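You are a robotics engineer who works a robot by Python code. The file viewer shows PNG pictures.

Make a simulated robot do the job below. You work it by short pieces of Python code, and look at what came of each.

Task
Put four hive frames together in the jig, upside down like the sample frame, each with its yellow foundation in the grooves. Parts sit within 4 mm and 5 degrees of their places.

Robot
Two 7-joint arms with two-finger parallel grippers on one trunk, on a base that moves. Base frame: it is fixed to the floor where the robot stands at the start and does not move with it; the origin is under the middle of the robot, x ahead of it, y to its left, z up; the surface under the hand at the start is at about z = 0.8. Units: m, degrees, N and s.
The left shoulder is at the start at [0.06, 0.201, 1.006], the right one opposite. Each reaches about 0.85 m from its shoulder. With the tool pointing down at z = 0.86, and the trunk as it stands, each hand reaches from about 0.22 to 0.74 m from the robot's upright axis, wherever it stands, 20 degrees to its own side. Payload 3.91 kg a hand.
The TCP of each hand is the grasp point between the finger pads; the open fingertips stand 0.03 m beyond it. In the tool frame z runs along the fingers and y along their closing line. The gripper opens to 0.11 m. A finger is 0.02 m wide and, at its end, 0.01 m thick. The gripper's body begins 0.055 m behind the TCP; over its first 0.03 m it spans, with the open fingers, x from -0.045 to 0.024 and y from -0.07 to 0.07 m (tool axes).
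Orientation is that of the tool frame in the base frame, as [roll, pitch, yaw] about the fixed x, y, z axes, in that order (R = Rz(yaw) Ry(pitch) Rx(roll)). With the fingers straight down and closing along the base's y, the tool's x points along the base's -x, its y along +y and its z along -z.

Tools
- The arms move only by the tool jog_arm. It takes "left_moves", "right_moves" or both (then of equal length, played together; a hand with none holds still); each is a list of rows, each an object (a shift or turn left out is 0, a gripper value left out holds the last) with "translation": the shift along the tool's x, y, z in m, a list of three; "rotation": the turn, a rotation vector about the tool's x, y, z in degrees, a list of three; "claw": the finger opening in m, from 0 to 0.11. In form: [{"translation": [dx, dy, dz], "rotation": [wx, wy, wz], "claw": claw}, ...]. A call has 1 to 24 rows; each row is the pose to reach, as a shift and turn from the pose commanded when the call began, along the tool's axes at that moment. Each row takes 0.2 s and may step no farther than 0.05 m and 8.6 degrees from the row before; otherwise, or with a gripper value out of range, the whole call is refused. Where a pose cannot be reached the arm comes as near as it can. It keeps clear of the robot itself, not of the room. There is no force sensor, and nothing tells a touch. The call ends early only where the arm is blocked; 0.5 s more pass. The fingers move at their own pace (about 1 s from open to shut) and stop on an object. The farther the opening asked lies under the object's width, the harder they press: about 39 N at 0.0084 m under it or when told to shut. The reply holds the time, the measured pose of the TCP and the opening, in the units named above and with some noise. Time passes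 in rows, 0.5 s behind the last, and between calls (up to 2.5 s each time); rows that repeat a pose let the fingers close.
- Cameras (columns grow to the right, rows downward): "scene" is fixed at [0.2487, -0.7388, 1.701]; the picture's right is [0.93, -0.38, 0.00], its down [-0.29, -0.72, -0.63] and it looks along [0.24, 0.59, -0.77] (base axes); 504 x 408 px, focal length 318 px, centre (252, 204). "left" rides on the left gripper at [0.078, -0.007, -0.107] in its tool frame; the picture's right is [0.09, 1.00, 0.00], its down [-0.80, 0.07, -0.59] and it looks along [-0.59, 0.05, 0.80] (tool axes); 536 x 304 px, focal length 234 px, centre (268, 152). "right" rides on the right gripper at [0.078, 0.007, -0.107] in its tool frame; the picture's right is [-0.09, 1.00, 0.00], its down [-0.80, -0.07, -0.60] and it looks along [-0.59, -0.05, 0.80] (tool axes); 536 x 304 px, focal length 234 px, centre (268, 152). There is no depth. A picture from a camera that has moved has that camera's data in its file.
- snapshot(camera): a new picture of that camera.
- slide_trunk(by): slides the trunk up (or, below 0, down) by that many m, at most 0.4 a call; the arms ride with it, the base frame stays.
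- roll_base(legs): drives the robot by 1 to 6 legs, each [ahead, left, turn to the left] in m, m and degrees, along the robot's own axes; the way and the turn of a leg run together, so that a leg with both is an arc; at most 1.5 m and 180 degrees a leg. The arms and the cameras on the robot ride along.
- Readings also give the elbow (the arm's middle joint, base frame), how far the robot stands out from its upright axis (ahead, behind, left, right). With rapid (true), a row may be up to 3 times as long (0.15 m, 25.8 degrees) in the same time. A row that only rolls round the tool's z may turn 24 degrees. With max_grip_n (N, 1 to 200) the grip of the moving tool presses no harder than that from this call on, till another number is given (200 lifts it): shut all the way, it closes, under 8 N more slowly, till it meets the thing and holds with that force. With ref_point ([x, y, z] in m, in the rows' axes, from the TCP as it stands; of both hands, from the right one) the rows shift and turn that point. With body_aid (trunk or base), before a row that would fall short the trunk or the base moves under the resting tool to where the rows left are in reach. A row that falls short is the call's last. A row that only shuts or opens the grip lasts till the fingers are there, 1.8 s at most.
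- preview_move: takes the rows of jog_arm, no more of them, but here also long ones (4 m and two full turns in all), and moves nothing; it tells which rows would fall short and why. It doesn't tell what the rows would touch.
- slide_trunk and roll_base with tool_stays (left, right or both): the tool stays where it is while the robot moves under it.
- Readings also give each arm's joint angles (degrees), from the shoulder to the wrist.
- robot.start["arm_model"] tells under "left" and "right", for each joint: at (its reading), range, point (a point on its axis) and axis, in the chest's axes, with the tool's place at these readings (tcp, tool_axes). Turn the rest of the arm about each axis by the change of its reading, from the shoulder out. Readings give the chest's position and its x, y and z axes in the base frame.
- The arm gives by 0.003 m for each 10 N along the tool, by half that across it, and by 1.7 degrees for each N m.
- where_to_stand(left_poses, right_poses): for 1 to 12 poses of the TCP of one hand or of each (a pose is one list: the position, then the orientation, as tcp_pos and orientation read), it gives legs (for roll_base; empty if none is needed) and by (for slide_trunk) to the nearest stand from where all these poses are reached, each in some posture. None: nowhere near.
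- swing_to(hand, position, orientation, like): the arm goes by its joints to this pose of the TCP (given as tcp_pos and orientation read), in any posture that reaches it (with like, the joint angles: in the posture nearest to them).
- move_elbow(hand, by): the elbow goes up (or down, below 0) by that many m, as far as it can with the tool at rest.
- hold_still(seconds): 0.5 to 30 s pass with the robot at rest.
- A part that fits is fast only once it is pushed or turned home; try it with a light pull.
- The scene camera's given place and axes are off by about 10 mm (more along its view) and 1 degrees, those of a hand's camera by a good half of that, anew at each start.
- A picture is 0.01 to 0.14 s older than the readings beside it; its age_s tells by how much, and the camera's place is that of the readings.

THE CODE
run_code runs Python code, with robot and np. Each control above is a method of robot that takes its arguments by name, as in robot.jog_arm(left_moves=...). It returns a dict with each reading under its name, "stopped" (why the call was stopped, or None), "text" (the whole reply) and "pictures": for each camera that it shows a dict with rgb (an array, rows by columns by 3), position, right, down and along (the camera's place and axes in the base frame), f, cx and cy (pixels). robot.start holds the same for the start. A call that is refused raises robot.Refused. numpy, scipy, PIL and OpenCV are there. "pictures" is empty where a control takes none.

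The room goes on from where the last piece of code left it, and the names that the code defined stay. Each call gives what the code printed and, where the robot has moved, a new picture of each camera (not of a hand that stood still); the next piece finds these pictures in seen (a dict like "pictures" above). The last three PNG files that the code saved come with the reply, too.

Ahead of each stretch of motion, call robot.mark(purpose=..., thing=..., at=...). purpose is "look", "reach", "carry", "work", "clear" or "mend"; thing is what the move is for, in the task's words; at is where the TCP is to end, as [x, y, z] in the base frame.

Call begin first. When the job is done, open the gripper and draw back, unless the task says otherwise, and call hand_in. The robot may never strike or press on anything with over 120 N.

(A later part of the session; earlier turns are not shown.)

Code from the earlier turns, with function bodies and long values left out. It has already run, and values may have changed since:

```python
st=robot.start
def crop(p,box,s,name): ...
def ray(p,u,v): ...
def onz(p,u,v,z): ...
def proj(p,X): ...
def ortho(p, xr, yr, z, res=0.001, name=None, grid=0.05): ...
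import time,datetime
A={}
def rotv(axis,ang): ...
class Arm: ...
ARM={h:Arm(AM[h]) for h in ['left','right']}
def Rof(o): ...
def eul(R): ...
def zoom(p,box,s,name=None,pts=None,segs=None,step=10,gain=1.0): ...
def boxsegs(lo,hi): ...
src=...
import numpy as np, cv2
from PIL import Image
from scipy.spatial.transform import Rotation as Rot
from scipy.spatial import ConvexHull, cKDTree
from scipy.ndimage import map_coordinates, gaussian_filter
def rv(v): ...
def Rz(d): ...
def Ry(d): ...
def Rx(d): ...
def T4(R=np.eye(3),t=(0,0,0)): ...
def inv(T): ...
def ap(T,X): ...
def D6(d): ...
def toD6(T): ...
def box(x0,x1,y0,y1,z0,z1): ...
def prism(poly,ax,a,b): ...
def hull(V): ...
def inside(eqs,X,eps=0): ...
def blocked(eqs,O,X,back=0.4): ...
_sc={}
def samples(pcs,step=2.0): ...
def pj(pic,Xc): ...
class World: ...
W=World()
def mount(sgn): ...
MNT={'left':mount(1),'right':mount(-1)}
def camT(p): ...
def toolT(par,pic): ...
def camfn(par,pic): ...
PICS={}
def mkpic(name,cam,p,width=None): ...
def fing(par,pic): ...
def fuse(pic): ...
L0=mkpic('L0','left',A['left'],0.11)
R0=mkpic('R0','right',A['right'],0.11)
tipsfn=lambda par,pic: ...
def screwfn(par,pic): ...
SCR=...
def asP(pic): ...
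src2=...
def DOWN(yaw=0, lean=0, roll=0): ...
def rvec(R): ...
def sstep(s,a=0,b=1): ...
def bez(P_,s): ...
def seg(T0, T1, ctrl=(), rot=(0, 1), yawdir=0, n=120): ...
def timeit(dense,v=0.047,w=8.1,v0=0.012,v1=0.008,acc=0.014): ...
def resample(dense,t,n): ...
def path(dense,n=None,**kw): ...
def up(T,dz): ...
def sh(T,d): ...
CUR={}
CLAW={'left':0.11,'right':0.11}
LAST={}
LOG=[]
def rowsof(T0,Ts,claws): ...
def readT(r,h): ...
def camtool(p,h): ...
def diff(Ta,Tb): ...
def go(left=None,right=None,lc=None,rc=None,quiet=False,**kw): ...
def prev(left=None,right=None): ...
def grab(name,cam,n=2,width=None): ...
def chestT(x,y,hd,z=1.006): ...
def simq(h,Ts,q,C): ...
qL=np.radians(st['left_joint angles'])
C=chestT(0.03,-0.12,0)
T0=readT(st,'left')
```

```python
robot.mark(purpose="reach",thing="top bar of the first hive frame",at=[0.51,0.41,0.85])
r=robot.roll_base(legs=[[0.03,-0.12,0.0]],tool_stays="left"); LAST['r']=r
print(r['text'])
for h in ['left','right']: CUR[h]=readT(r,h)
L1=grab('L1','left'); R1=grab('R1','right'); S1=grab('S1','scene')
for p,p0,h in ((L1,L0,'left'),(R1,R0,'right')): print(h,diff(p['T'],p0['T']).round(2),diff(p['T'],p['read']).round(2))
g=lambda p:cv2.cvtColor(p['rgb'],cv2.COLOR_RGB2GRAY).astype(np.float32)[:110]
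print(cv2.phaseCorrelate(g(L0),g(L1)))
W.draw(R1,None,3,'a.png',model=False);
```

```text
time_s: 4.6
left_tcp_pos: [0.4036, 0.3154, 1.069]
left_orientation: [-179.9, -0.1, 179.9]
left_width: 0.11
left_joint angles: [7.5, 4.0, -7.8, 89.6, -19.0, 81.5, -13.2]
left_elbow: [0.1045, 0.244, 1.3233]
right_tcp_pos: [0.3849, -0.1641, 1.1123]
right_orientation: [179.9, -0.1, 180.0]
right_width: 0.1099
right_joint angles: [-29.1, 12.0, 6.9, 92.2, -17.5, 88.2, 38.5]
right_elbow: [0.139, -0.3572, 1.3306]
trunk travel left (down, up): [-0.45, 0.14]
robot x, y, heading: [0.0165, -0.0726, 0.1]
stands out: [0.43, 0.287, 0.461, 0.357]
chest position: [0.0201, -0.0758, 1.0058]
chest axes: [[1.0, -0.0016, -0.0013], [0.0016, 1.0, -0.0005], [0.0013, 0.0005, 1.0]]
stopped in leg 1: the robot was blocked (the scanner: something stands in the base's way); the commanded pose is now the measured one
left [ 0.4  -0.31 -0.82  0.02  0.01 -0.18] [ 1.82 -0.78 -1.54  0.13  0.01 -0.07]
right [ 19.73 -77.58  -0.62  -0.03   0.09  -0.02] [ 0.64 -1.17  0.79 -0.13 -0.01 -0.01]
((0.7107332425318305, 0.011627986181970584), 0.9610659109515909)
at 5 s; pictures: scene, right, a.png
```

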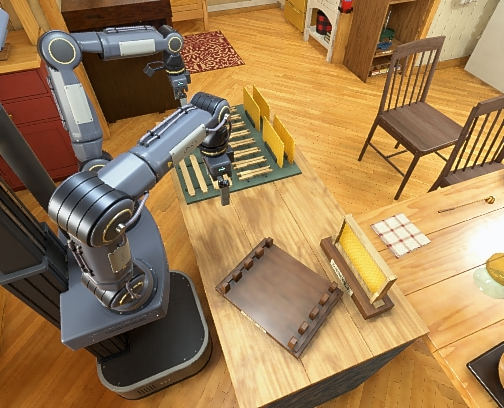

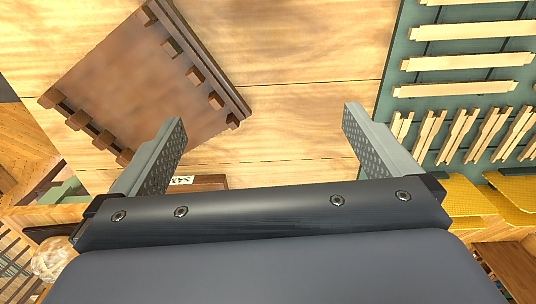

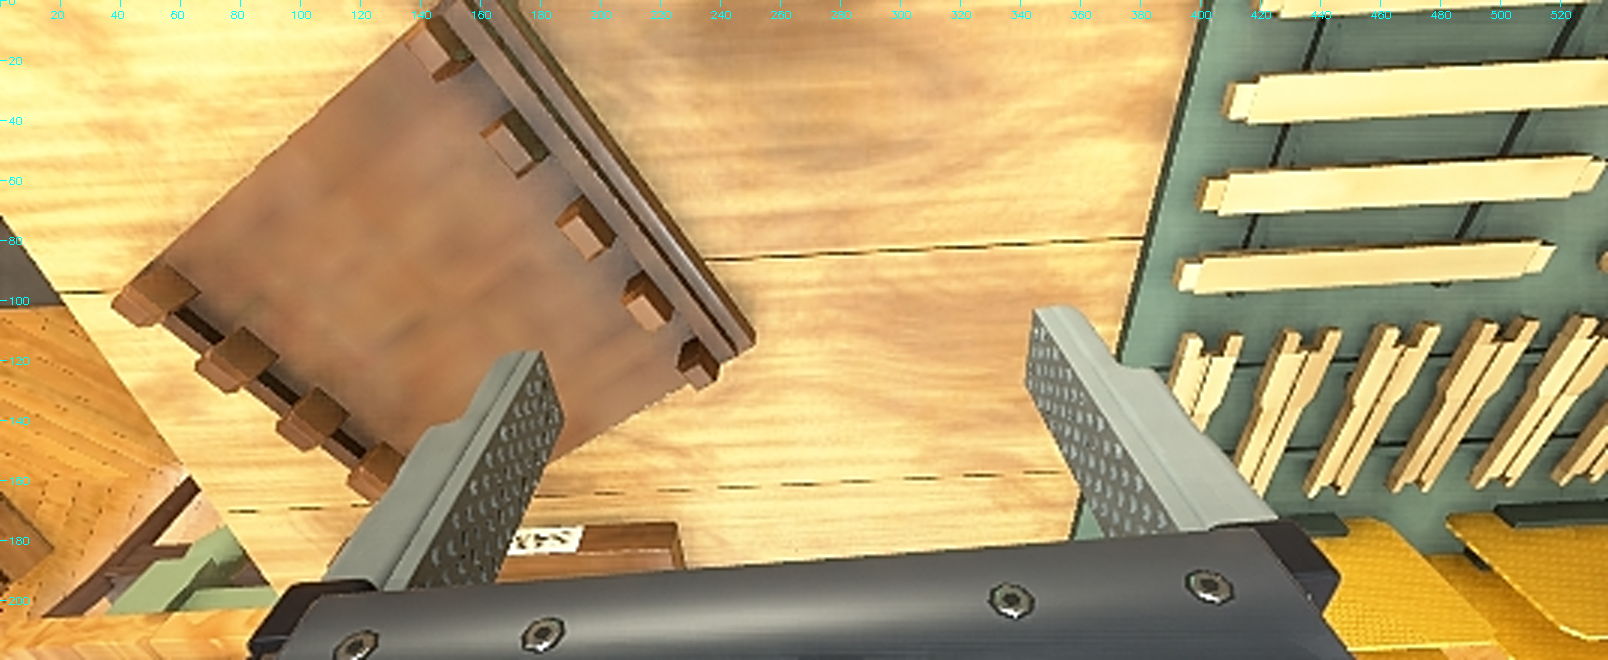

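```python
def fuseT(Tread,Tcam):
    return T4(rv(0.4*rvec(Tcam[:3,:3]@Tread[:3,:3].T))@Tread[:3,:3],0.85*Tread[:3,3]+0.15*Tcam[:3,3])
L0['read']=readT(st,'left'); R0['read']=readT(st,'right')
for p in (L0,R0,L1,R1):
    p['Tcam']=p['T']; p['T']=fuseT(p['read'],p['Tcam'])
_grab=grab
def grab(name,cam,n=2,width=None):
    p=_grab(name,cam,n,width)
    if cam!='scene': p['Tcam']=p['T']; p['T']=fuseT(p['read'],p['Tcam'])
    return p
CUR['left']=L1['T'].copy(); CUR['right']=R1['T'].copy()
TL=T4(DOWN(88.3,15),[0.51,0.355,0.93]); TR=T4(DOWN(27),[0.42,-0.43,0.97])
pl=path(seg(CUR['left'],TL,[[0.47,0.33,1.03]])); pr=path(seg(CUR['right'],TR,[[0.40,-0.35,1.08]]),n=len(pl))
prev(pl,pr)
robot.mark(purpose="reach",thing="top bar of the first hive frame",at=[0.51,0.41,0.85])
r=go(pl,pr,lc=0.044,rc=0.03)
L2=grab('L2','left'); R2=grab('R2','right'); S2=grab('S2','scene')
for p in (L2,R2): print(diff(p['Tcam'],p['cmd']).round(2),diff(p['read'],p['cmd']).round(2))
W.draw(L2,None,3,'a.png',model=False);W.draw(R2,None,3,'b.png',model=False);
```

```text
every row is in reach
t=8.4 left rows 14 read-cmd [-0.6  -0.6  -0.3  -0.1   0.1  -0.07] w 0.0446 q [0.7, 29.2, -22.4, 85.3, -26.3, 57.3, 81.4]
t=8.4 right rows 14 read-cmd [-1.5  -0.9   1.3   0.18  0.09 -0.1 ] w 0.0301 q [3.0, 10.6, -12.8, 102.0, -19.0, 63.4, -34.6]
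[-0.25 -0.06 -0.26 -0.11  0.02 -0.07] [-0.6  -0.6  -0.3  -0.1   0.1  -0.07]
[-0.94 -1.18  2.69  0.12  0.06  0.02] [-1.5  -0.9   1.3   0.18  0.09 -0.1 ]
at 8 s; pictures: scene, right, left, a.png, b.png
```

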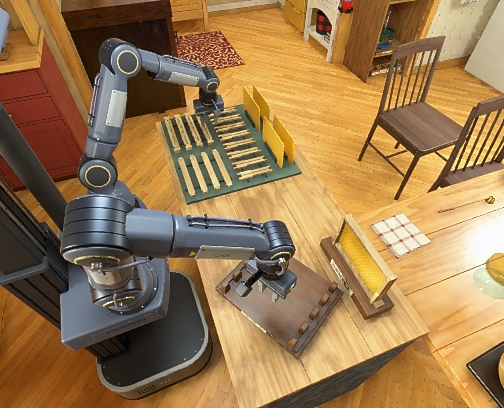

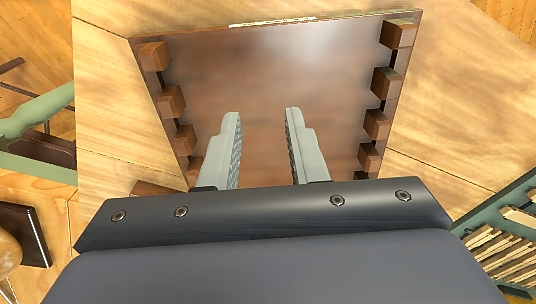

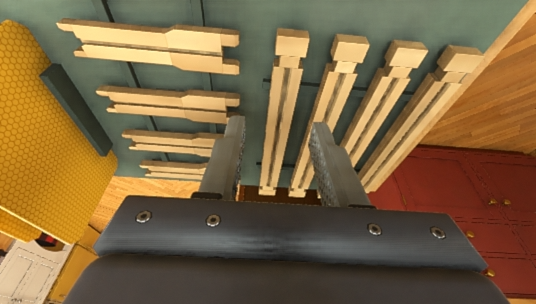

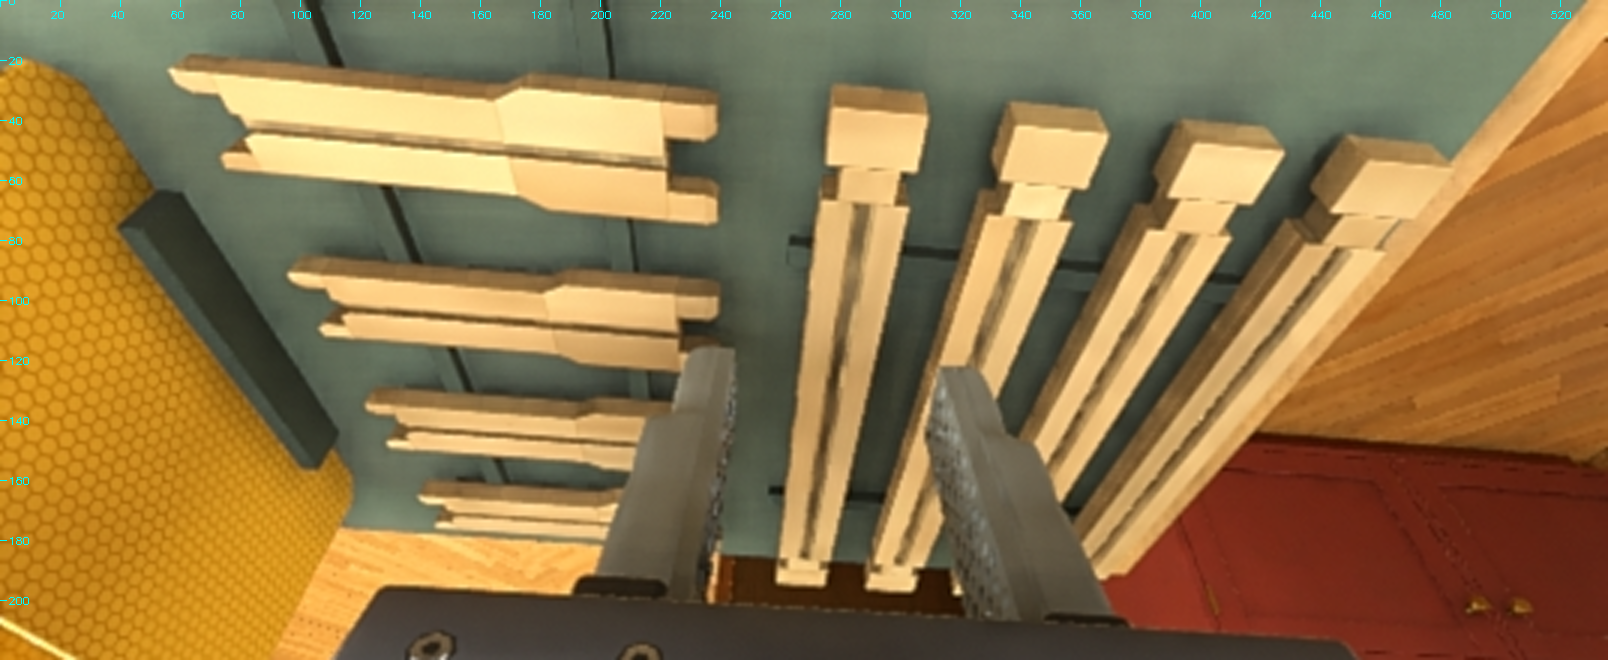

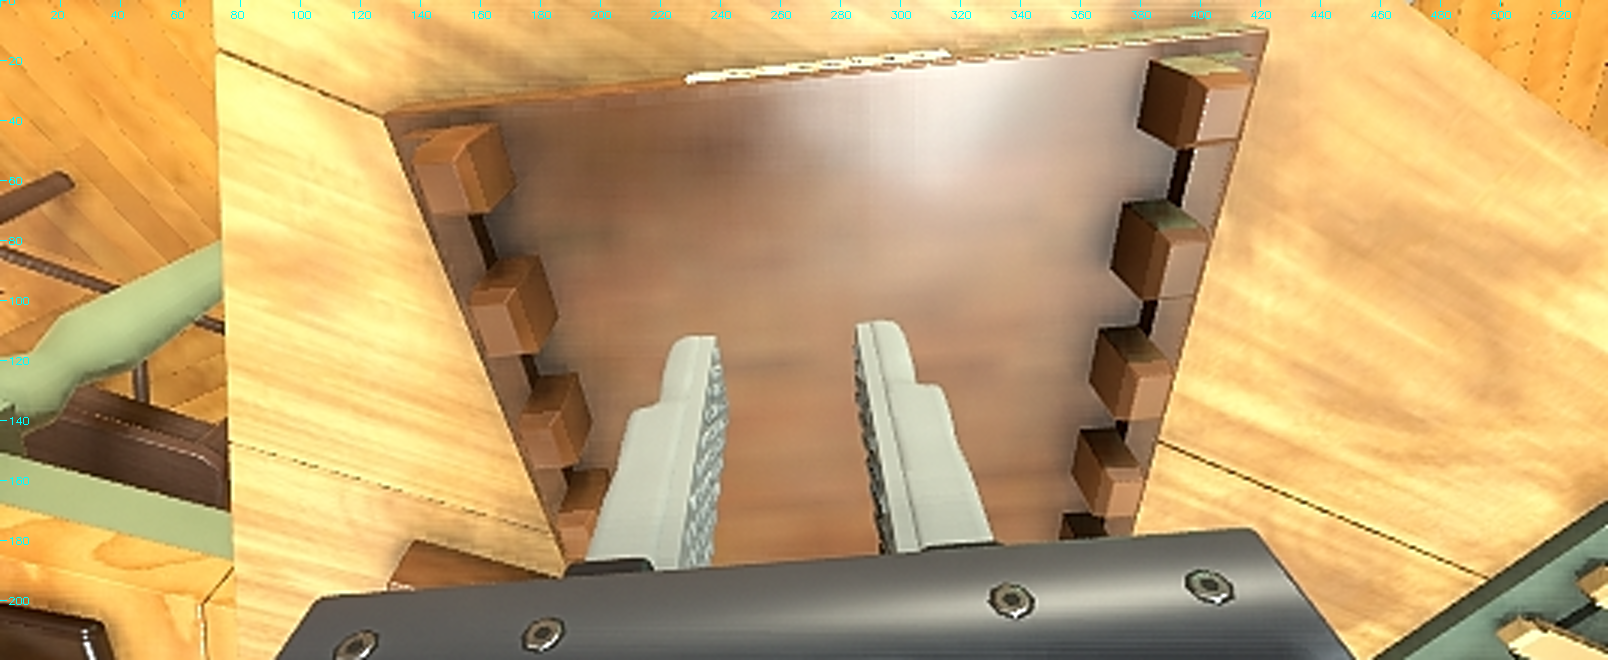

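```python
L2['rgb']=grab('tmp','left',4)['rgb']; R2['rgb']=grab('tmp','right',4)['rgb']
Image.fromarray(np.hstack([W.draw(R2,(120,10,215,135),8,model=False,gain=1.5),W.draw(R2,(345,5,440,130),8,model=False,gain=1.5)])).save('a.png')
W.draw(L2,(265,20,490,110),7,'b.png',model=False,gain=0.7)
W.draw(L2,(45,10,255,130),7,'c.png',model=False,gain=0.7);
```

```text
at 8 s; pictures: a.png, b.png, c.png
```

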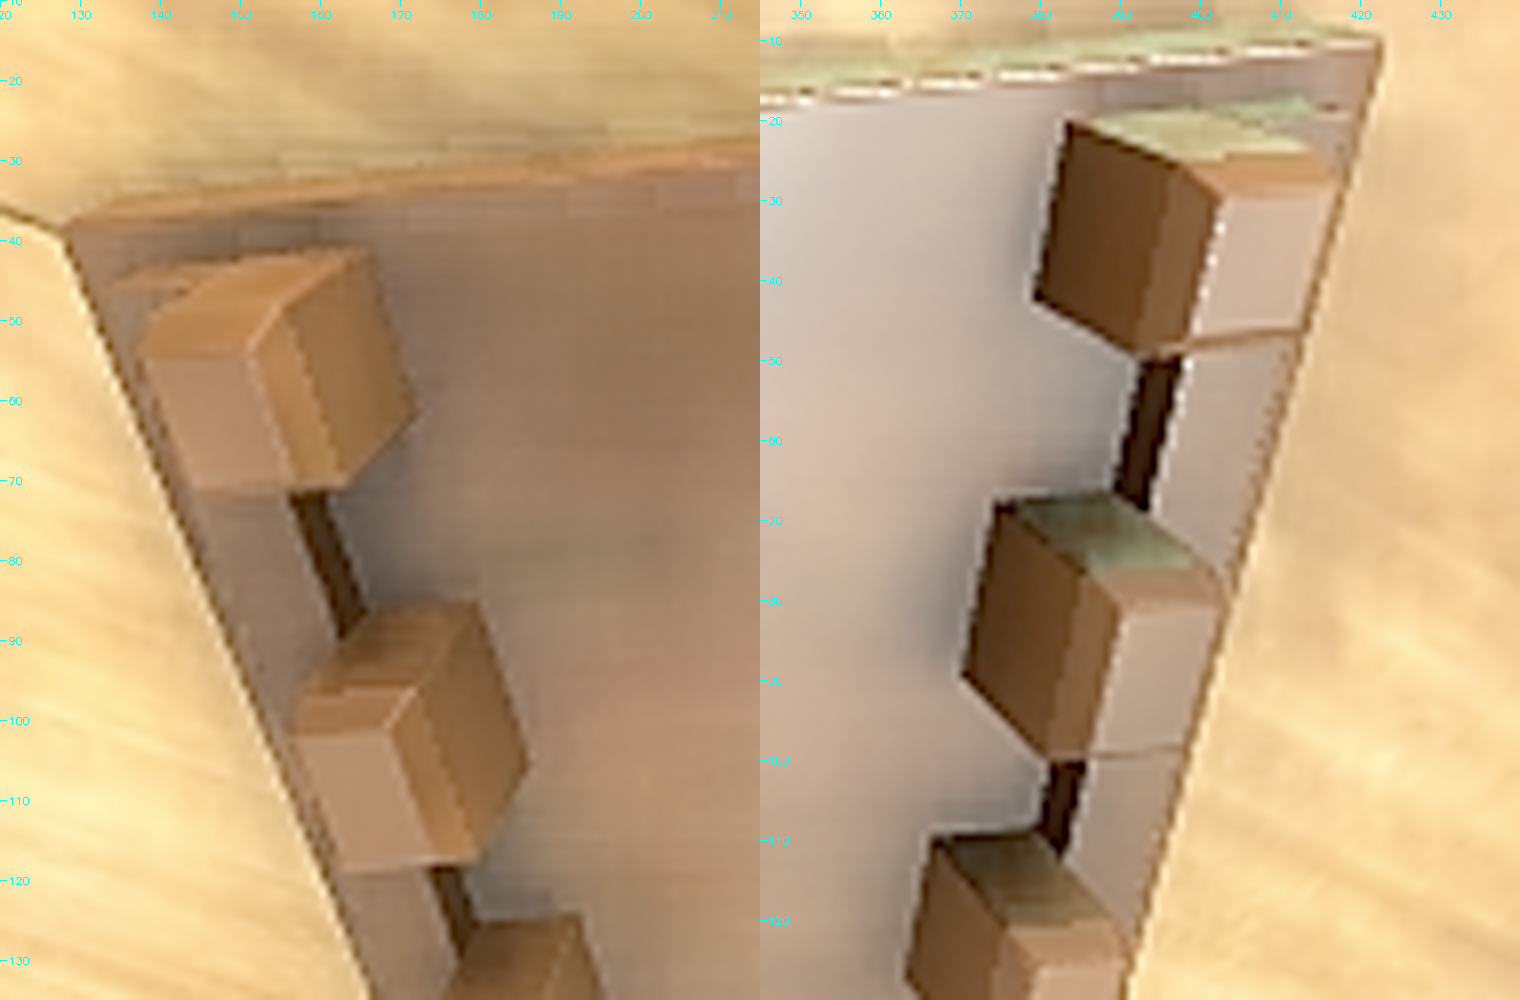

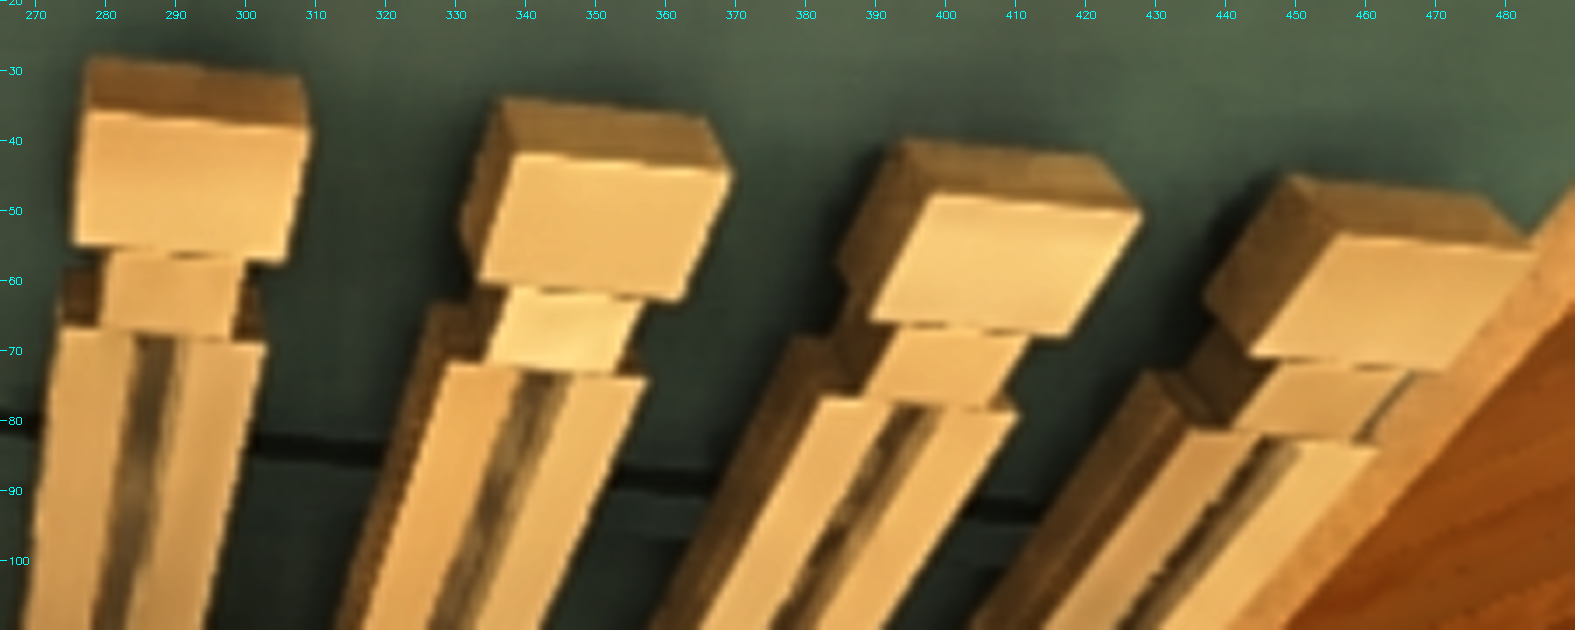

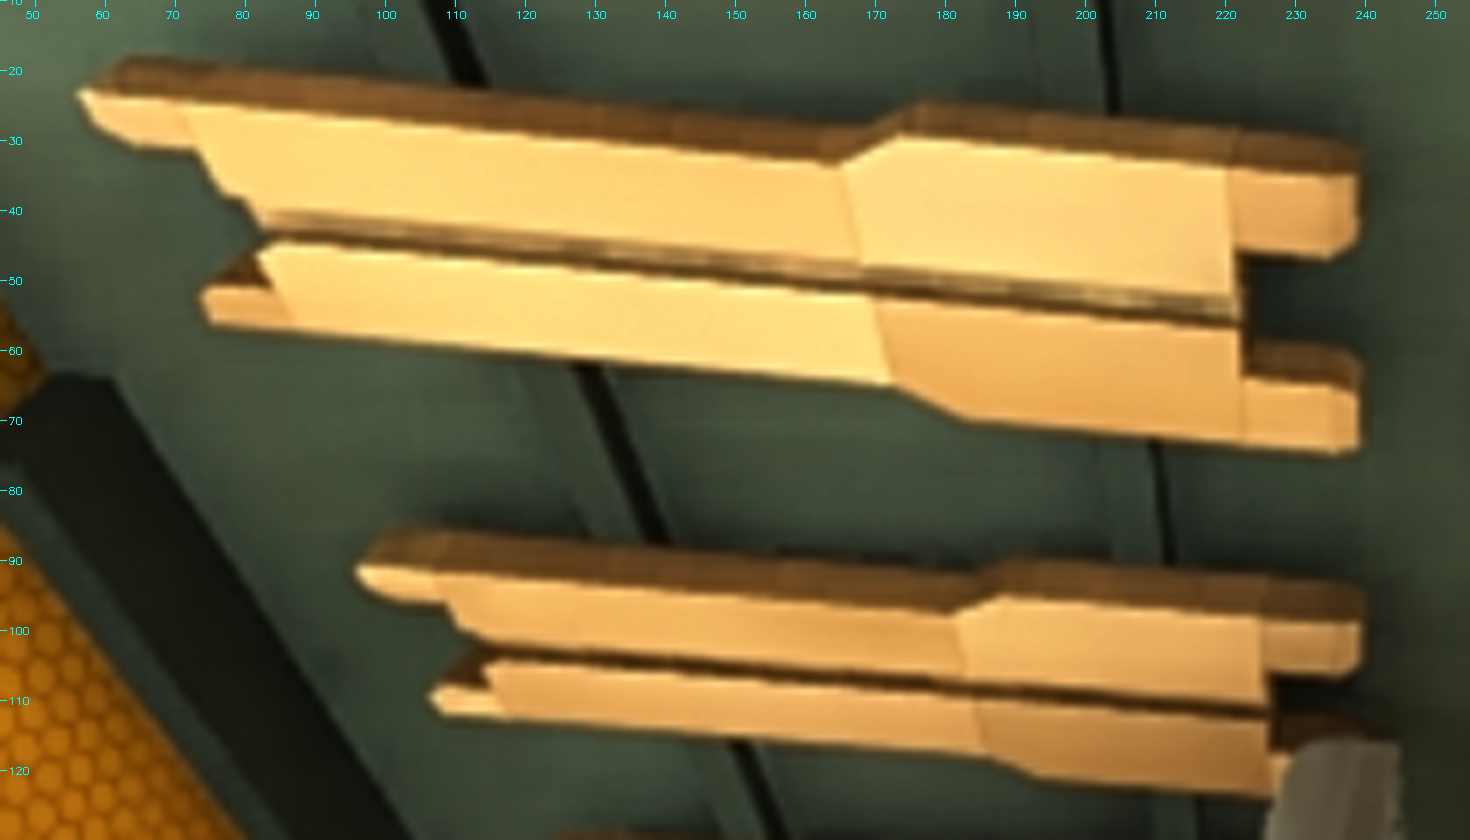

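```python
def tri(*obs):
    M=np.zeros((3,3));b=np.zeros(3);rr=[]
    for pic,u,v in obs:
        p=asP(pic); d=ray(p,u,v); d/=np.linalg.norm(d); Q=np.eye(3)-np.outer(d,d); M+=Q; b+=Q@p['position']; rr.append((Q,p['position']))
    X=np.linalg.solve(M,b); return X,np.array([np.linalg.norm(Q@(X-o)) for Q,o in rr])*1e3
def oz(pic,u,v,z): return onz(asP(pic),u,v,z)
print('lug far corner TB4',tri((L2,277.3,35.7),(L0,275,120.5)))
print('lug near corner TB4',tri((L2,309.5,38.3),(L0,277,110)))
print('lug near corner TB1',tri((L2,456,53),(L0,290,27)))
print('EB5 prong',tri((L2,238.5,35),(L0,239,135.5)))
Image.fromarray(np.hstack([W.draw(R1,(125,0,260,135),6,model=False,gain=1.4),W.draw(R1,(25,65,160,200),6,model=False,gain=1.4)])).save('a.png')
ortho(asP(L2),(0.33,0.72),(0.30,0.60),0.83,0.0003,'b.png',0.02)
ortho(asP(R2),(0.28,0.66),(-0.60,-0.18),0.812,0.0004,'c.png',0.02);
```

```text
lug far corner TB4 (array([0.5113, 0.3303, 0.8269]), array([1.6493, 1.6493]))
lug near corner TB4 (array([0.4879, 0.3298, 0.8326]), array([0.0343, 0.0343]))
lug near corner TB1 (array([0.3689, 0.3352, 0.8299]), array([0.6277, 0.6277]))
EB5 prong (array([0.52  , 0.2866, 0.8941]), array([19.1985, 19.1985]))
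at 8 s; pictures: a.png, b.png, c.png
```

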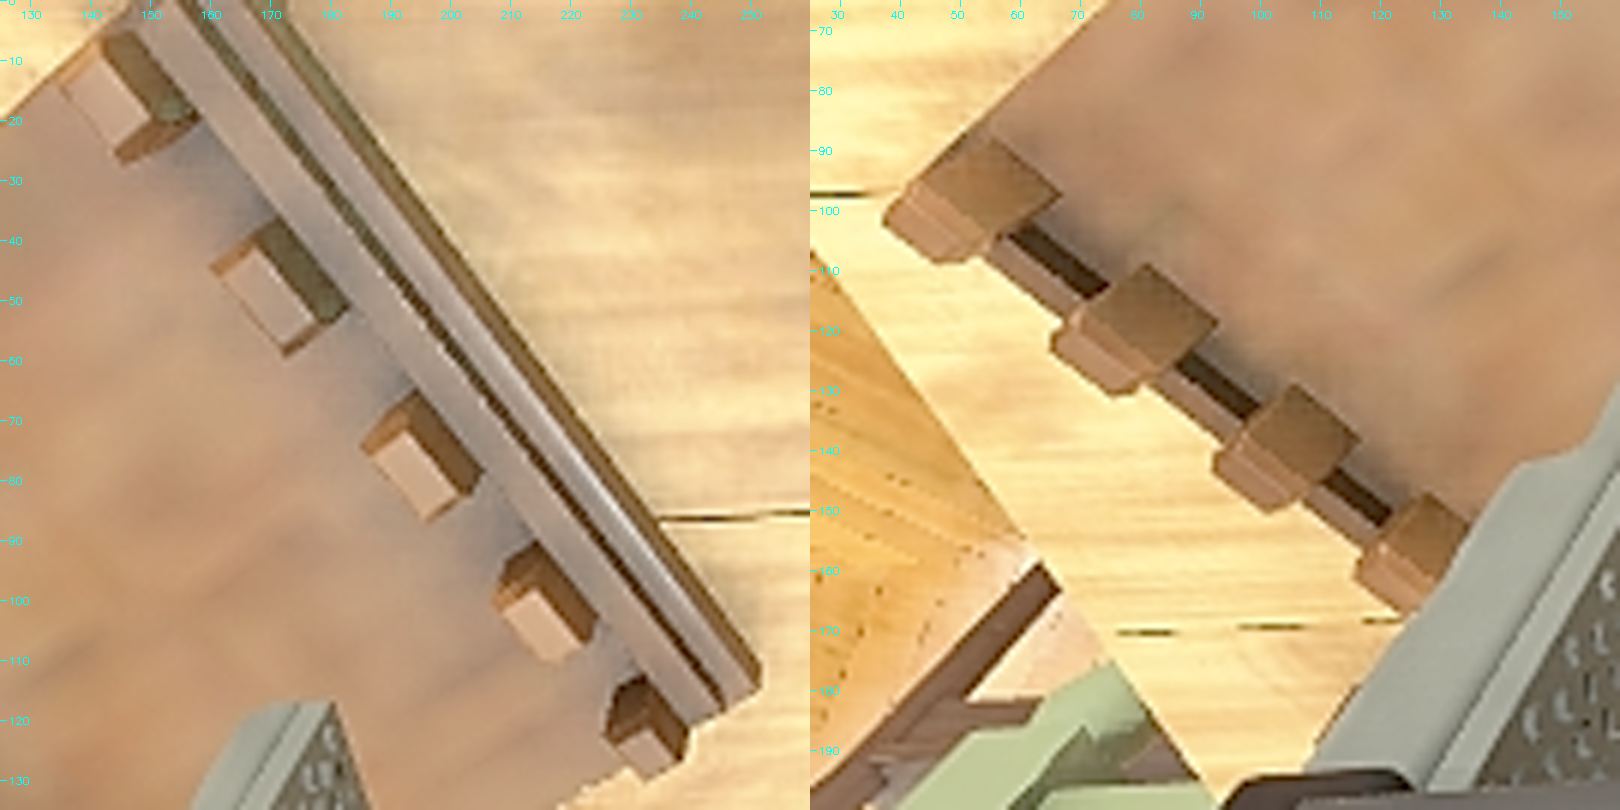

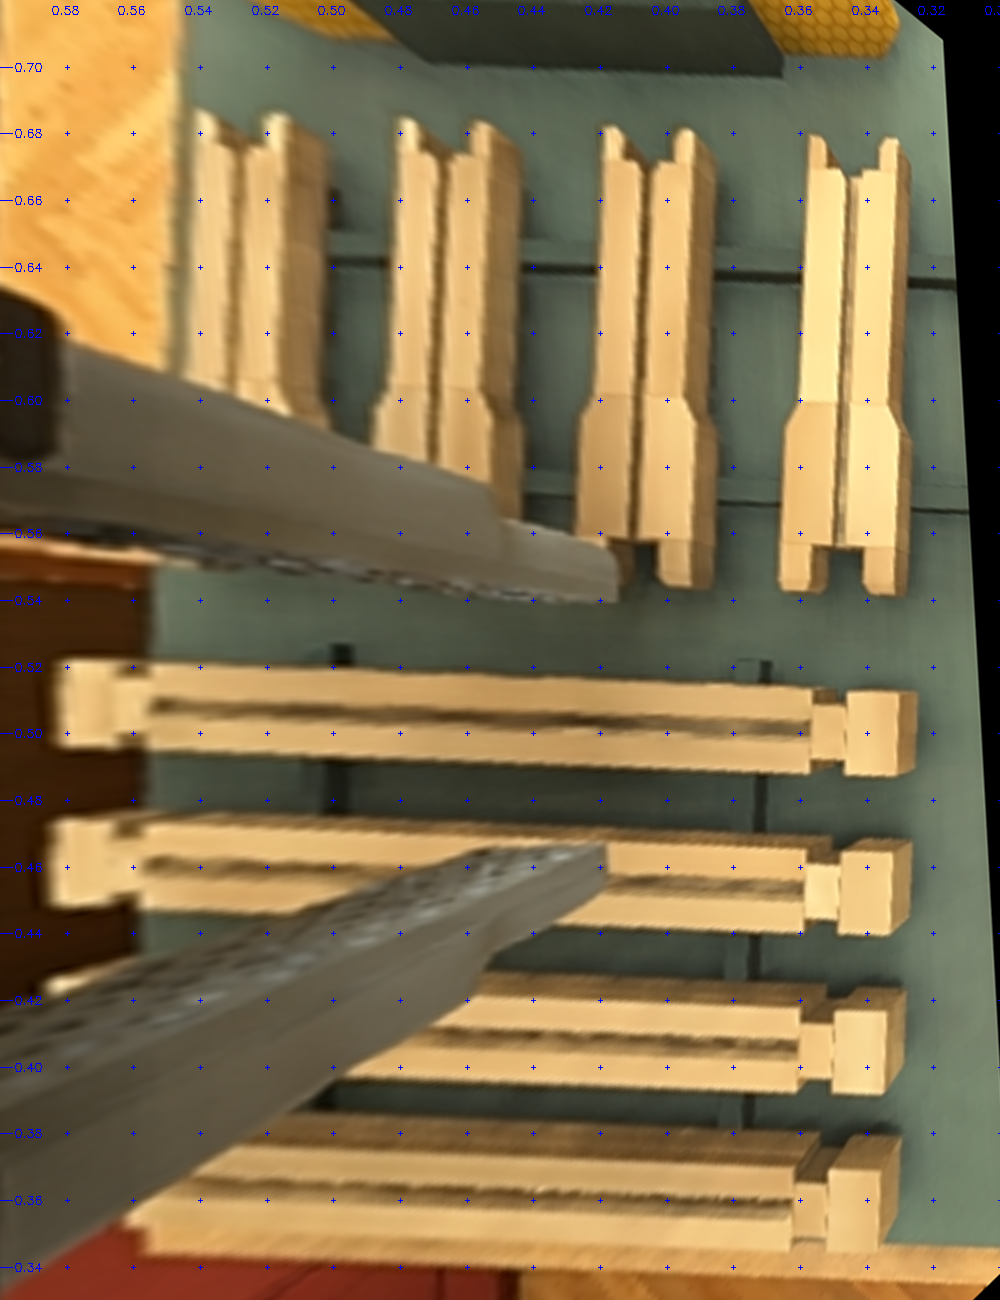

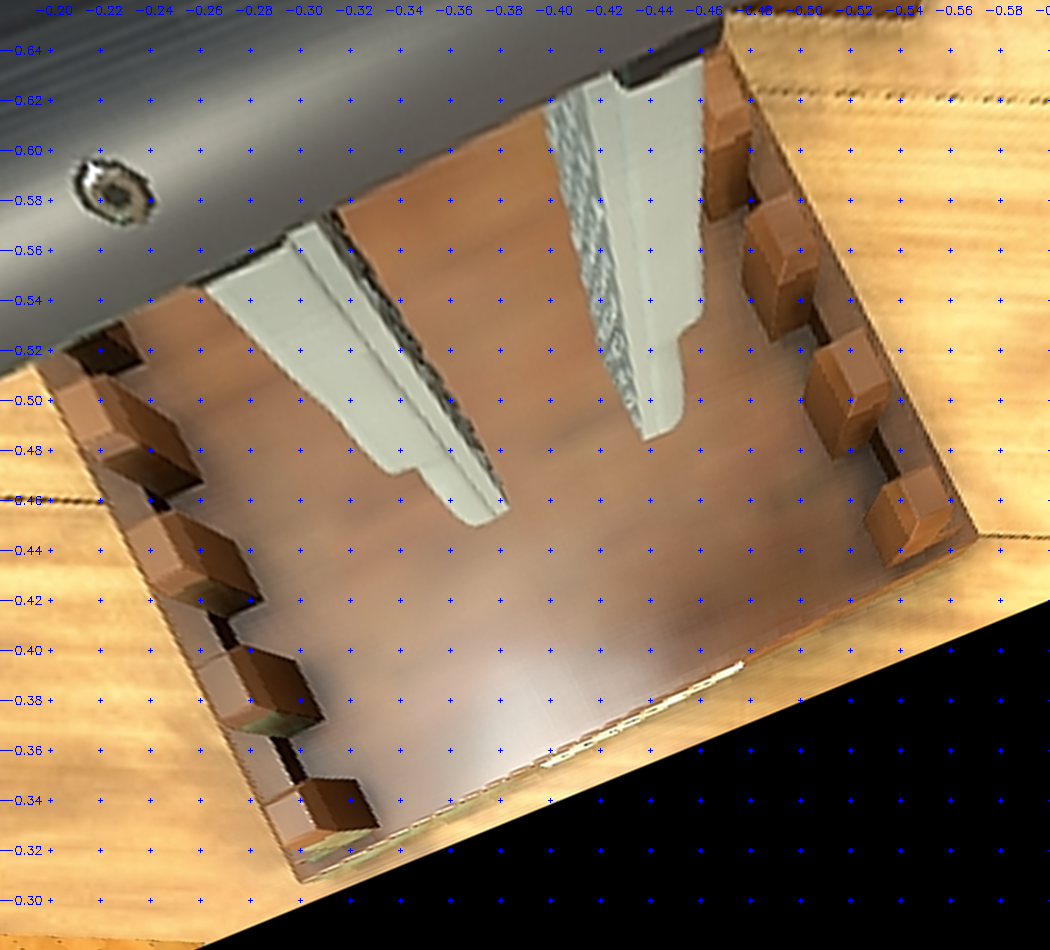

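```python
def jigshape(par,pic):
    hx,hy,t,pitch,gap,wo,yi,yo,h1,h2,cs,ci,ro,rh,rx=par['jig']; o=[box(-hx,hx,-hy,hy,-t,0)]
    for s_ in (1,-1):
        for k in range(-2,3):
            a=k*pitch-(pitch-gap)/2; b=k*pitch+(pitch-gap)/2
            if k==-2: a=b-wo
            if k==2: b=a+wo
            o.append(np.vstack([box(a,b,s_*yi,s_*yo,0,h1),[[x,s_*y,h2] for x in (a+cs,b-cs) for y in (yi+ci,yo)]]))
        o.append(box(-rx,rx,s_*yo,s_*ro,0,rh))
    return o
def tbshape(par,pic):
    a,b,L,w,wn,h,g,gd=par['tb']; o=[box(-w,w,-a,a,0,h-gd),box(-w,-g,-a,a,h-gd,h),box(g,w,-a,a,h-gd,h)]
    for s_ in (1,-1): o+=[box(-wn,wn,s_*a,s_*b,0,h),box(-w,w,s_*b,s_*L,0,h)]
    return o
def bbshape(par,pic):
    a,L,w,wn,h,hn=par['bb']
    return [box(-w,w,-a,a,0,h),box(-wn,wn,a,L,0,hn),box(-wn,wn,-L,-a,0,hn)]
def ebshape(par,pic):
    f,s1,s2,n,L,ww,wn,gf,gn,t,g,gd,c1,c2,c3=par['eb']; o=[]
    for s_ in (1,-1):
        S=np.array([1,s_])
        o.append(prism(np.array([(0,gf+c1),(0,ww),(f,ww),(f,gf),(c1,gf)])*S,2,0,t))
        o.append(prism(np.array([(f,g),(f,ww),(s1,ww),(s2,wn),(s2,g)])*S,2,0,t))
        o.append(prism(np.array([(s2,g),(s2,wn),(n,wn),(n,g)])*S,2,0,t))
        o.append(prism(np.array([(n,gn),(n,wn),(L,wn),(L,gn+c2),(L-c3,gn)])*S,2,0,t))
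    o.append(box(f,n,-g,g,0,t-gd))
    return o
W.shapes.update(jig=jigshape,tb=tbshape,bb=bbshape,eb=ebshape)
W.add('jig',[117.5,152,12,53,27,21,114.7,130,24,31,3,3,142,8,113],[3,3,3,1,2,2,2,2,4,4,1,1,3,3,3])
W.add('tb',[100,111,127,13,8.5,18,2.8,5],[2,2,2,1,1,3,1,1e-6])
W.add('bb',[100,111,13,8.5,11,11],[2,2,1,1,3,3])
W.add('eb',[14,50,57,129,140,17.5,13.5,8.5,8.7,10,2,4,2.2,2.5,5],[2,3,3,3,3,1,1,1,1,2,1,1e-6,.5,.5,1])
W.add('p_jig',[481,-383,812,27.2],[10,10,5,2])
def jigT(par,pic=None):
    x,y,z,a=par['p_jig']; return T4(Rz(a),np.array([x,y,z])*1e-3)
W.add('zmat',[812,812,812],[5,5,5])
def matpose(n,zi):
    def f(par,pic=None):
        x,y,a=par['p_'+n]; return T4(Rz(a),np.array([x,y,par['zmat'][zi]])*1e-3)
    return f
MAT={}
for i in range(4):
    W.add('p_tb%d'%i,[360.5+48.2*i,461-1.5*i,-1.7],[5,5,1]); MAT['tb%d'%i]=('tb',matpose('tb%d'%i,0))
    W.add('p_bb%d'%i,[352+48.2*i,179-1.5*i,-1.7],[5,5,1]); MAT['bb%d'%i]=('bb',matpose('bb%d'%i,1))
for i in range(8):
    W.add('p_eb%d'%i,[545+1.85*(i-4),349+62.5*(i-4),-1.7],[5,5,1]); MAT['eb%d'%i]=('eb',matpose('eb%d'%i,2))
def gripmask(h):
    m=np.zeros((304,536),np.uint8)
    poly={'left':[(0,304),(0,260),(75,228),(90,203),(106,184),(138,185),(420,203),(453,207),(470,230),(536,304)],
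          'right':[(0,304),(0,260),(66,238),(80,210),(95,191),(400,170),(433,169),(450,192),(456,225),(536,304)]}[h]
    cv2.fillPoly(m,[np.array(poly)],1); return m>0
for h in ['left','right']: W.mask[h]=gripmask(h)
def fing(par,pic):
    w=pic['width']*500; hx,zt,dw=par['pad']; w=w+dw; o=[]
    for s_ in (1,-1):
        o.append(box(-hx,hx,s_*w,s_*(w+2.5),-50,zt))
        o.append(box(-hx+.4,hx-.4,s_*(w+2.5),s_*(w+9.8),-50,zt))
        o.append(box(-hx+.4,hx-.4,s_*(w+9.8),s_*(w+15),-50,5))
    return o
W.shapes['fing']=fing
def setobjs(p,names,jig=False,extra=()):
    p['objs']=([('fing',toolT,fuse(p))] if p['cam']!='scene' else [])+[(MAT[n][0],MAT[n][1],True) for n in names]+([('jig',jigT,True)] if jig else [])+list(extra)
    p['m']=[]
    if p['cam']!='scene': p['pts']=[(screwfn,SCR[p['cam']],0.4)]
for p in (L0,L2,R0,R1): setobjs(p,list(MAT),p['cam']=='right')
setobjs(R2,[],True)
W.draw(L2,None,3,'a.png');W.draw(R2,None,3,'b.png');W.draw(L0,None,3,'c.png');
```

```text
at 8 s; pictures: a.png, b.png, c.png
```

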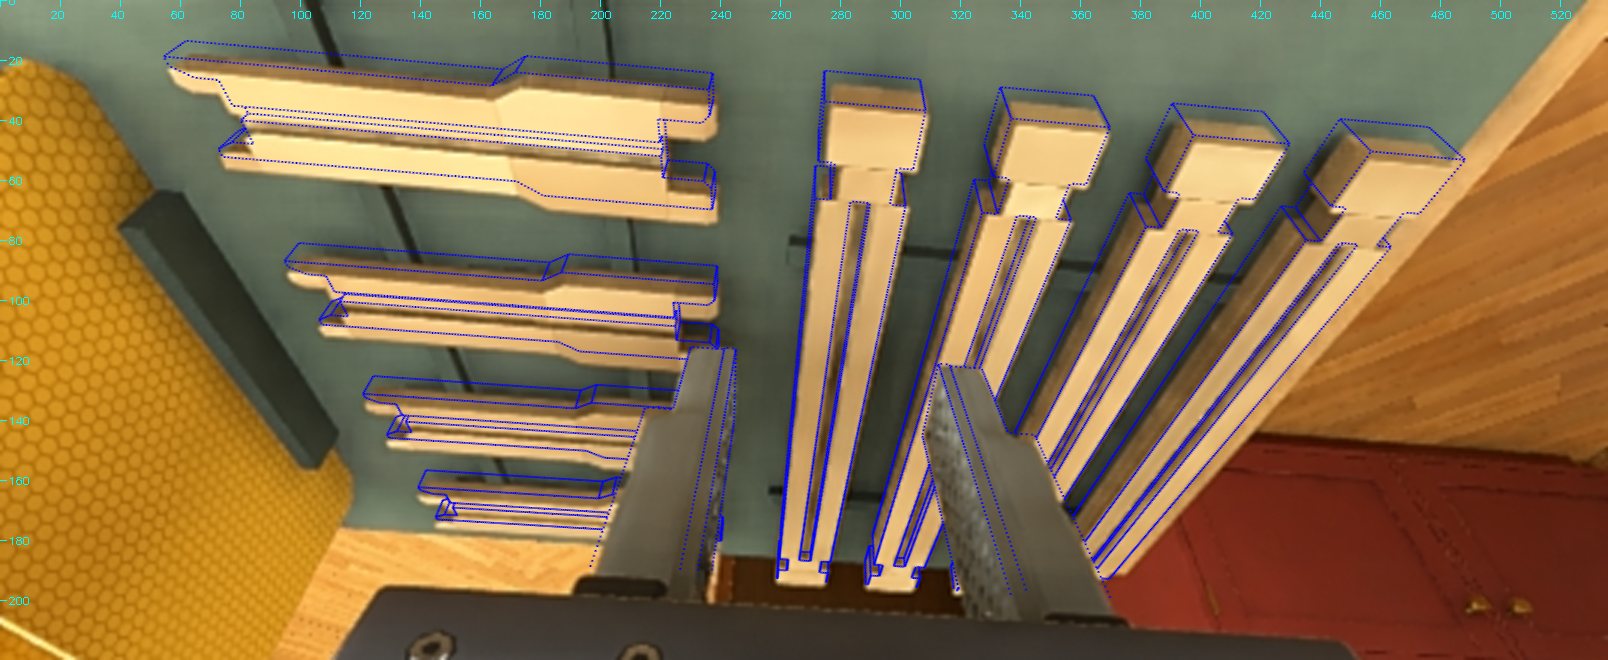

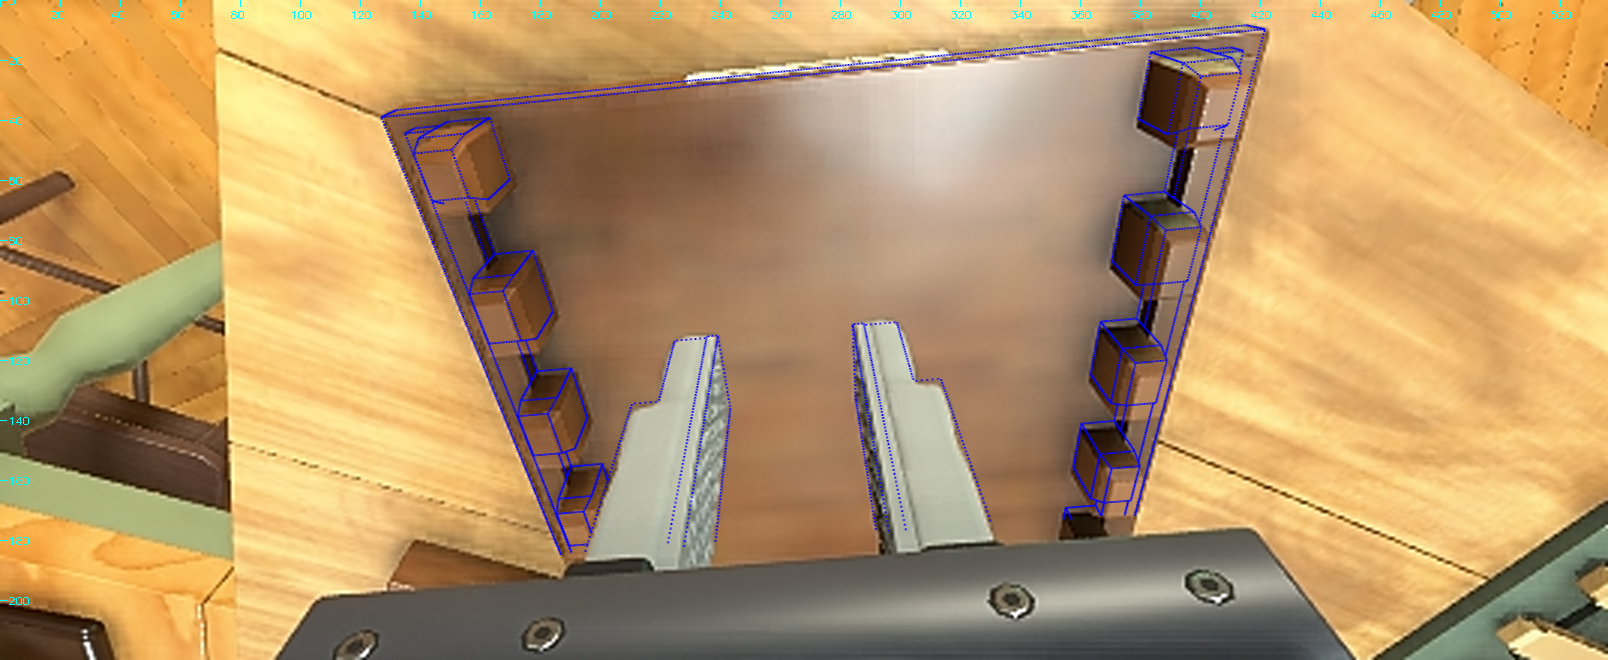

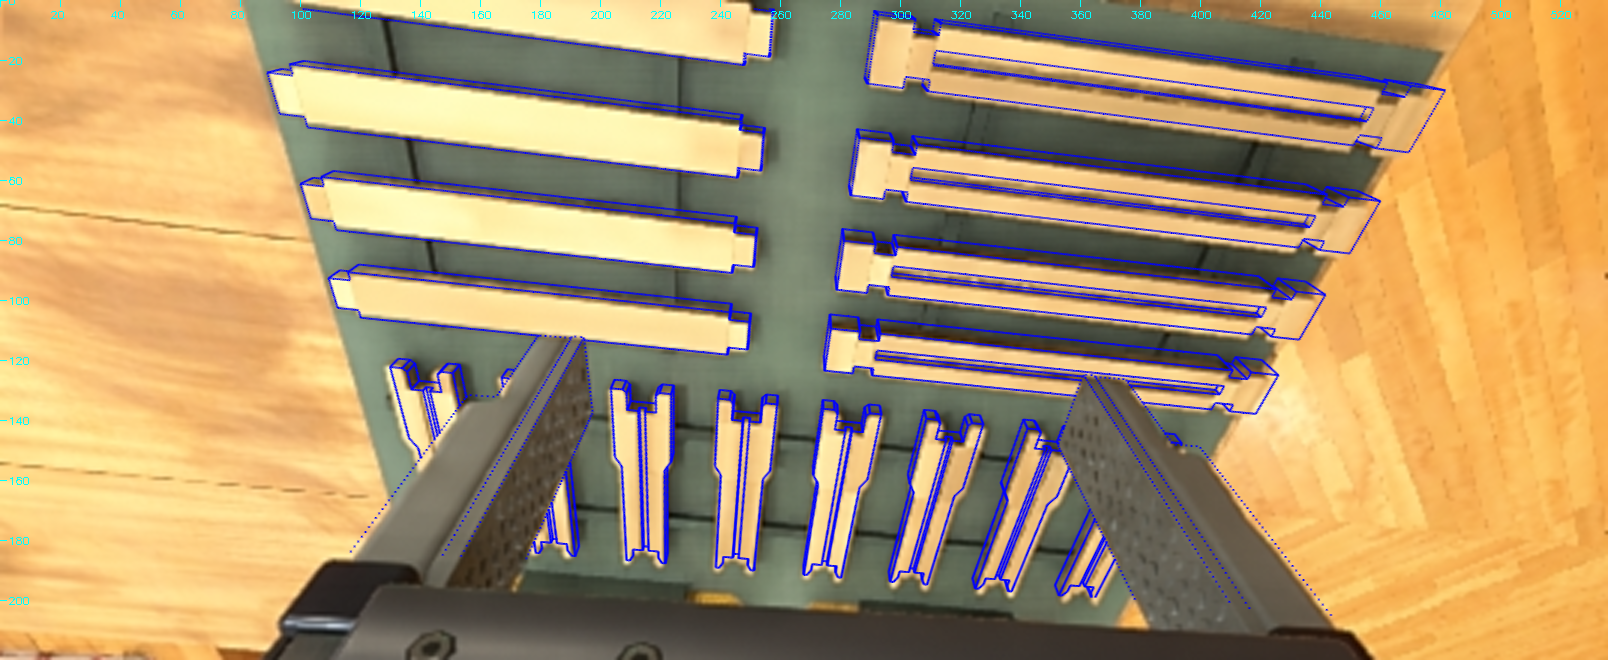

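```python
W.par['zmat'][:]=[814,814,814]; W.par['tb'][5]=15; W.par['tb'][3]=12.5; W.par['bb'][4:6]=10
for i in range(8): W.par['p_eb%d'%i][1]+=2.5
for i in range(4): W.par['p_tb%d'%i][1]+=0.5
W.par['p_jig'][:2]+=[1.5,0.5]; W.par['jig'][8:10]=[25,33]
HP=[L0,L2,R0,R1,R2]
poses=['p_'+n for n in MAT]+['p_jig','zmat']
t0=time.time()
W.fit(HP,poses,rs=(4,3))
ALLF=poses+['jig','tb','bb','eb','c_left','c_right','pad','screw']
W.fit(HP,ALLF+['d_'+p['name'] for p in HP],rs=(3,2.5,2,1.5,1.2),thr=7)
print(time.time()-t0)
W.show(ALLF+['d_'+p['name'] for p in HP])
W.draw(L2,(40,0,500,200),4,'a.png');W.draw(R2,(110,0,440,190),5,'b.png',gain=1.3);W.draw(R1,None,3,'c.png');
```

```text
rms: [('L0', 3173, 0.62), ('L2', 2599, 0.38), ('R0', 3247, 0.99), ('R1', 2492, 0.66), ('R2', 1062, 1.38)]
rms: [('L0', 3087, 0.17), ('L2', 2624, 0.16), ('R0', 3143, 0.24), ('R1', 2494, 0.2), ('R2', 1314, 0.43)]
48.84093403816223
p_tb0 [360.93 460.56  -2.23] +- [0.33 0.46 0.06]
p_bb0 [350.07 181.4   -2.15] +- [0.25 0.28 0.07]
p_tb1 [408.66 458.75  -2.24] +- [0.31 0.46 0.06]
p_bb1 [397.9  179.29  -2.2 ] +- [0.26 0.27 0.07]
p_tb2 [456.49 456.82  -2.22] +- [0.31 0.47 0.06]
p_bb2 [445.73 177.73  -2.24] +- [0.28 0.27 0.08]
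p_tb3 [504.2  454.93  -2.15] +- [0.32 0.47 0.06]
p_bb3 [493.36 175.91  -2.23] +- [0.3  0.29 0.08]
p_eb0 [533.64  99.19  -2.6 ] +- [0.42 0.3  0.27]
p_eb1 [536.07 161.42  -2.09] +- [0.44 0.33 0.21]
p_eb2 [537.73 224.36  -2.18] +- [0.46 0.34 0.15]
p_eb3 [540.12 287.41  -2.25] +- [0.46 0.36 0.12]
p_eb4 [542.7  350.51  -2.22] +- [0.41 0.38 0.07]
p_eb5 [545.3  413.32  -2.24] +- [0.43 0.46 0.08]
p_eb6 [547.49 475.88  -2.16] +- [0.48 0.58 0.17]
p_eb7 [549.83 537.97  -1.95] +- [0.55 0.83 0.31]
p_jig [ 481.06 -381.83  811.81   27.08] +- [0.4  0.33 0.64 0.04]
zmat [819.28 819.71 819.42] +- [0.56 0.66 0.57]
jig [120.23 154.52   0.82  53.27  27.66  21.43 114.67 133.15  31.34  35.91   2.98   3.8  146.28   9.6  113.4 ] +- [0.18 0.22 0.3  0.09 0.13 0.15 0.17 0.2  0.19 0.18 0.14 0.15 0.23 0.18 0.68]
tb [ 99.39 109.87 125.36  12.67   8.19  13.46   3.06   5.  ] +- [0.18 0.2  0.2  0.03 0.08 0.09 0.04 0.  ]
bb [ 99.29 109.71  11.25   8.25   9.18   9.05] +- [0.12 0.13 0.07 0.14 0.37 0.4 ]
eb [ 14.57  50.81  57.12 129.91 139.94  17.61  13.64   8.16   8.07   8.96   1.85   4.     2.63   2.19   4.26] +- [0.46 0.41 0.45 0.33 0.33 0.05 0.04 0.09 0.17 0.08 0.05 0.   0.27 0.44 0.82]
c_left [ 4.79 -6.24 -1.84  0.15  0.27  0.35] +- [0.14 0.14 0.37 0.04 0.05 0.05]
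c_right [ 3.06 -0.64 -6.34 -1.43 -0.41 -0.51] +- [0.12 0.09 0.35 0.03 0.04 0.04]
pad [ 9.73 30.15  0.58] +- [0.04 0.29 0.04]
screw [ 23.46 -64.22  24.85  45.26   0.  ] +- [0.57 0.58 0.28 0.46 0.  ]
d_L0 [ 0.79  0.36 -0.29 -0.01  0.05 -0.03] +- [0.29 0.31 0.29 0.04 0.05 0.04]
d_L2 [-0.48  0.26 -0.83  0.01 -0.03  0.03] +- [0.27 0.31 0.3  0.04 0.04 0.04]
d_R0 [-1.86 -0.8   1.09 -0.15  0.03  0.02] +- [0.24 0.29 0.23 0.03 0.04 0.03]
d_R1 [-0.86  1.16  1.08  0.02 -0.04  0.12] +- [0.25 0.28 0.24 0.03 0.04 0.03]
d_R2 [ 1.8  -0.28 -0.81  0.06  0.06 -0.14] +- [0.31 0.37 0.31 0.04 0.04 0.03]
at 8 s; pictures: a.png, b.png, c.png
```

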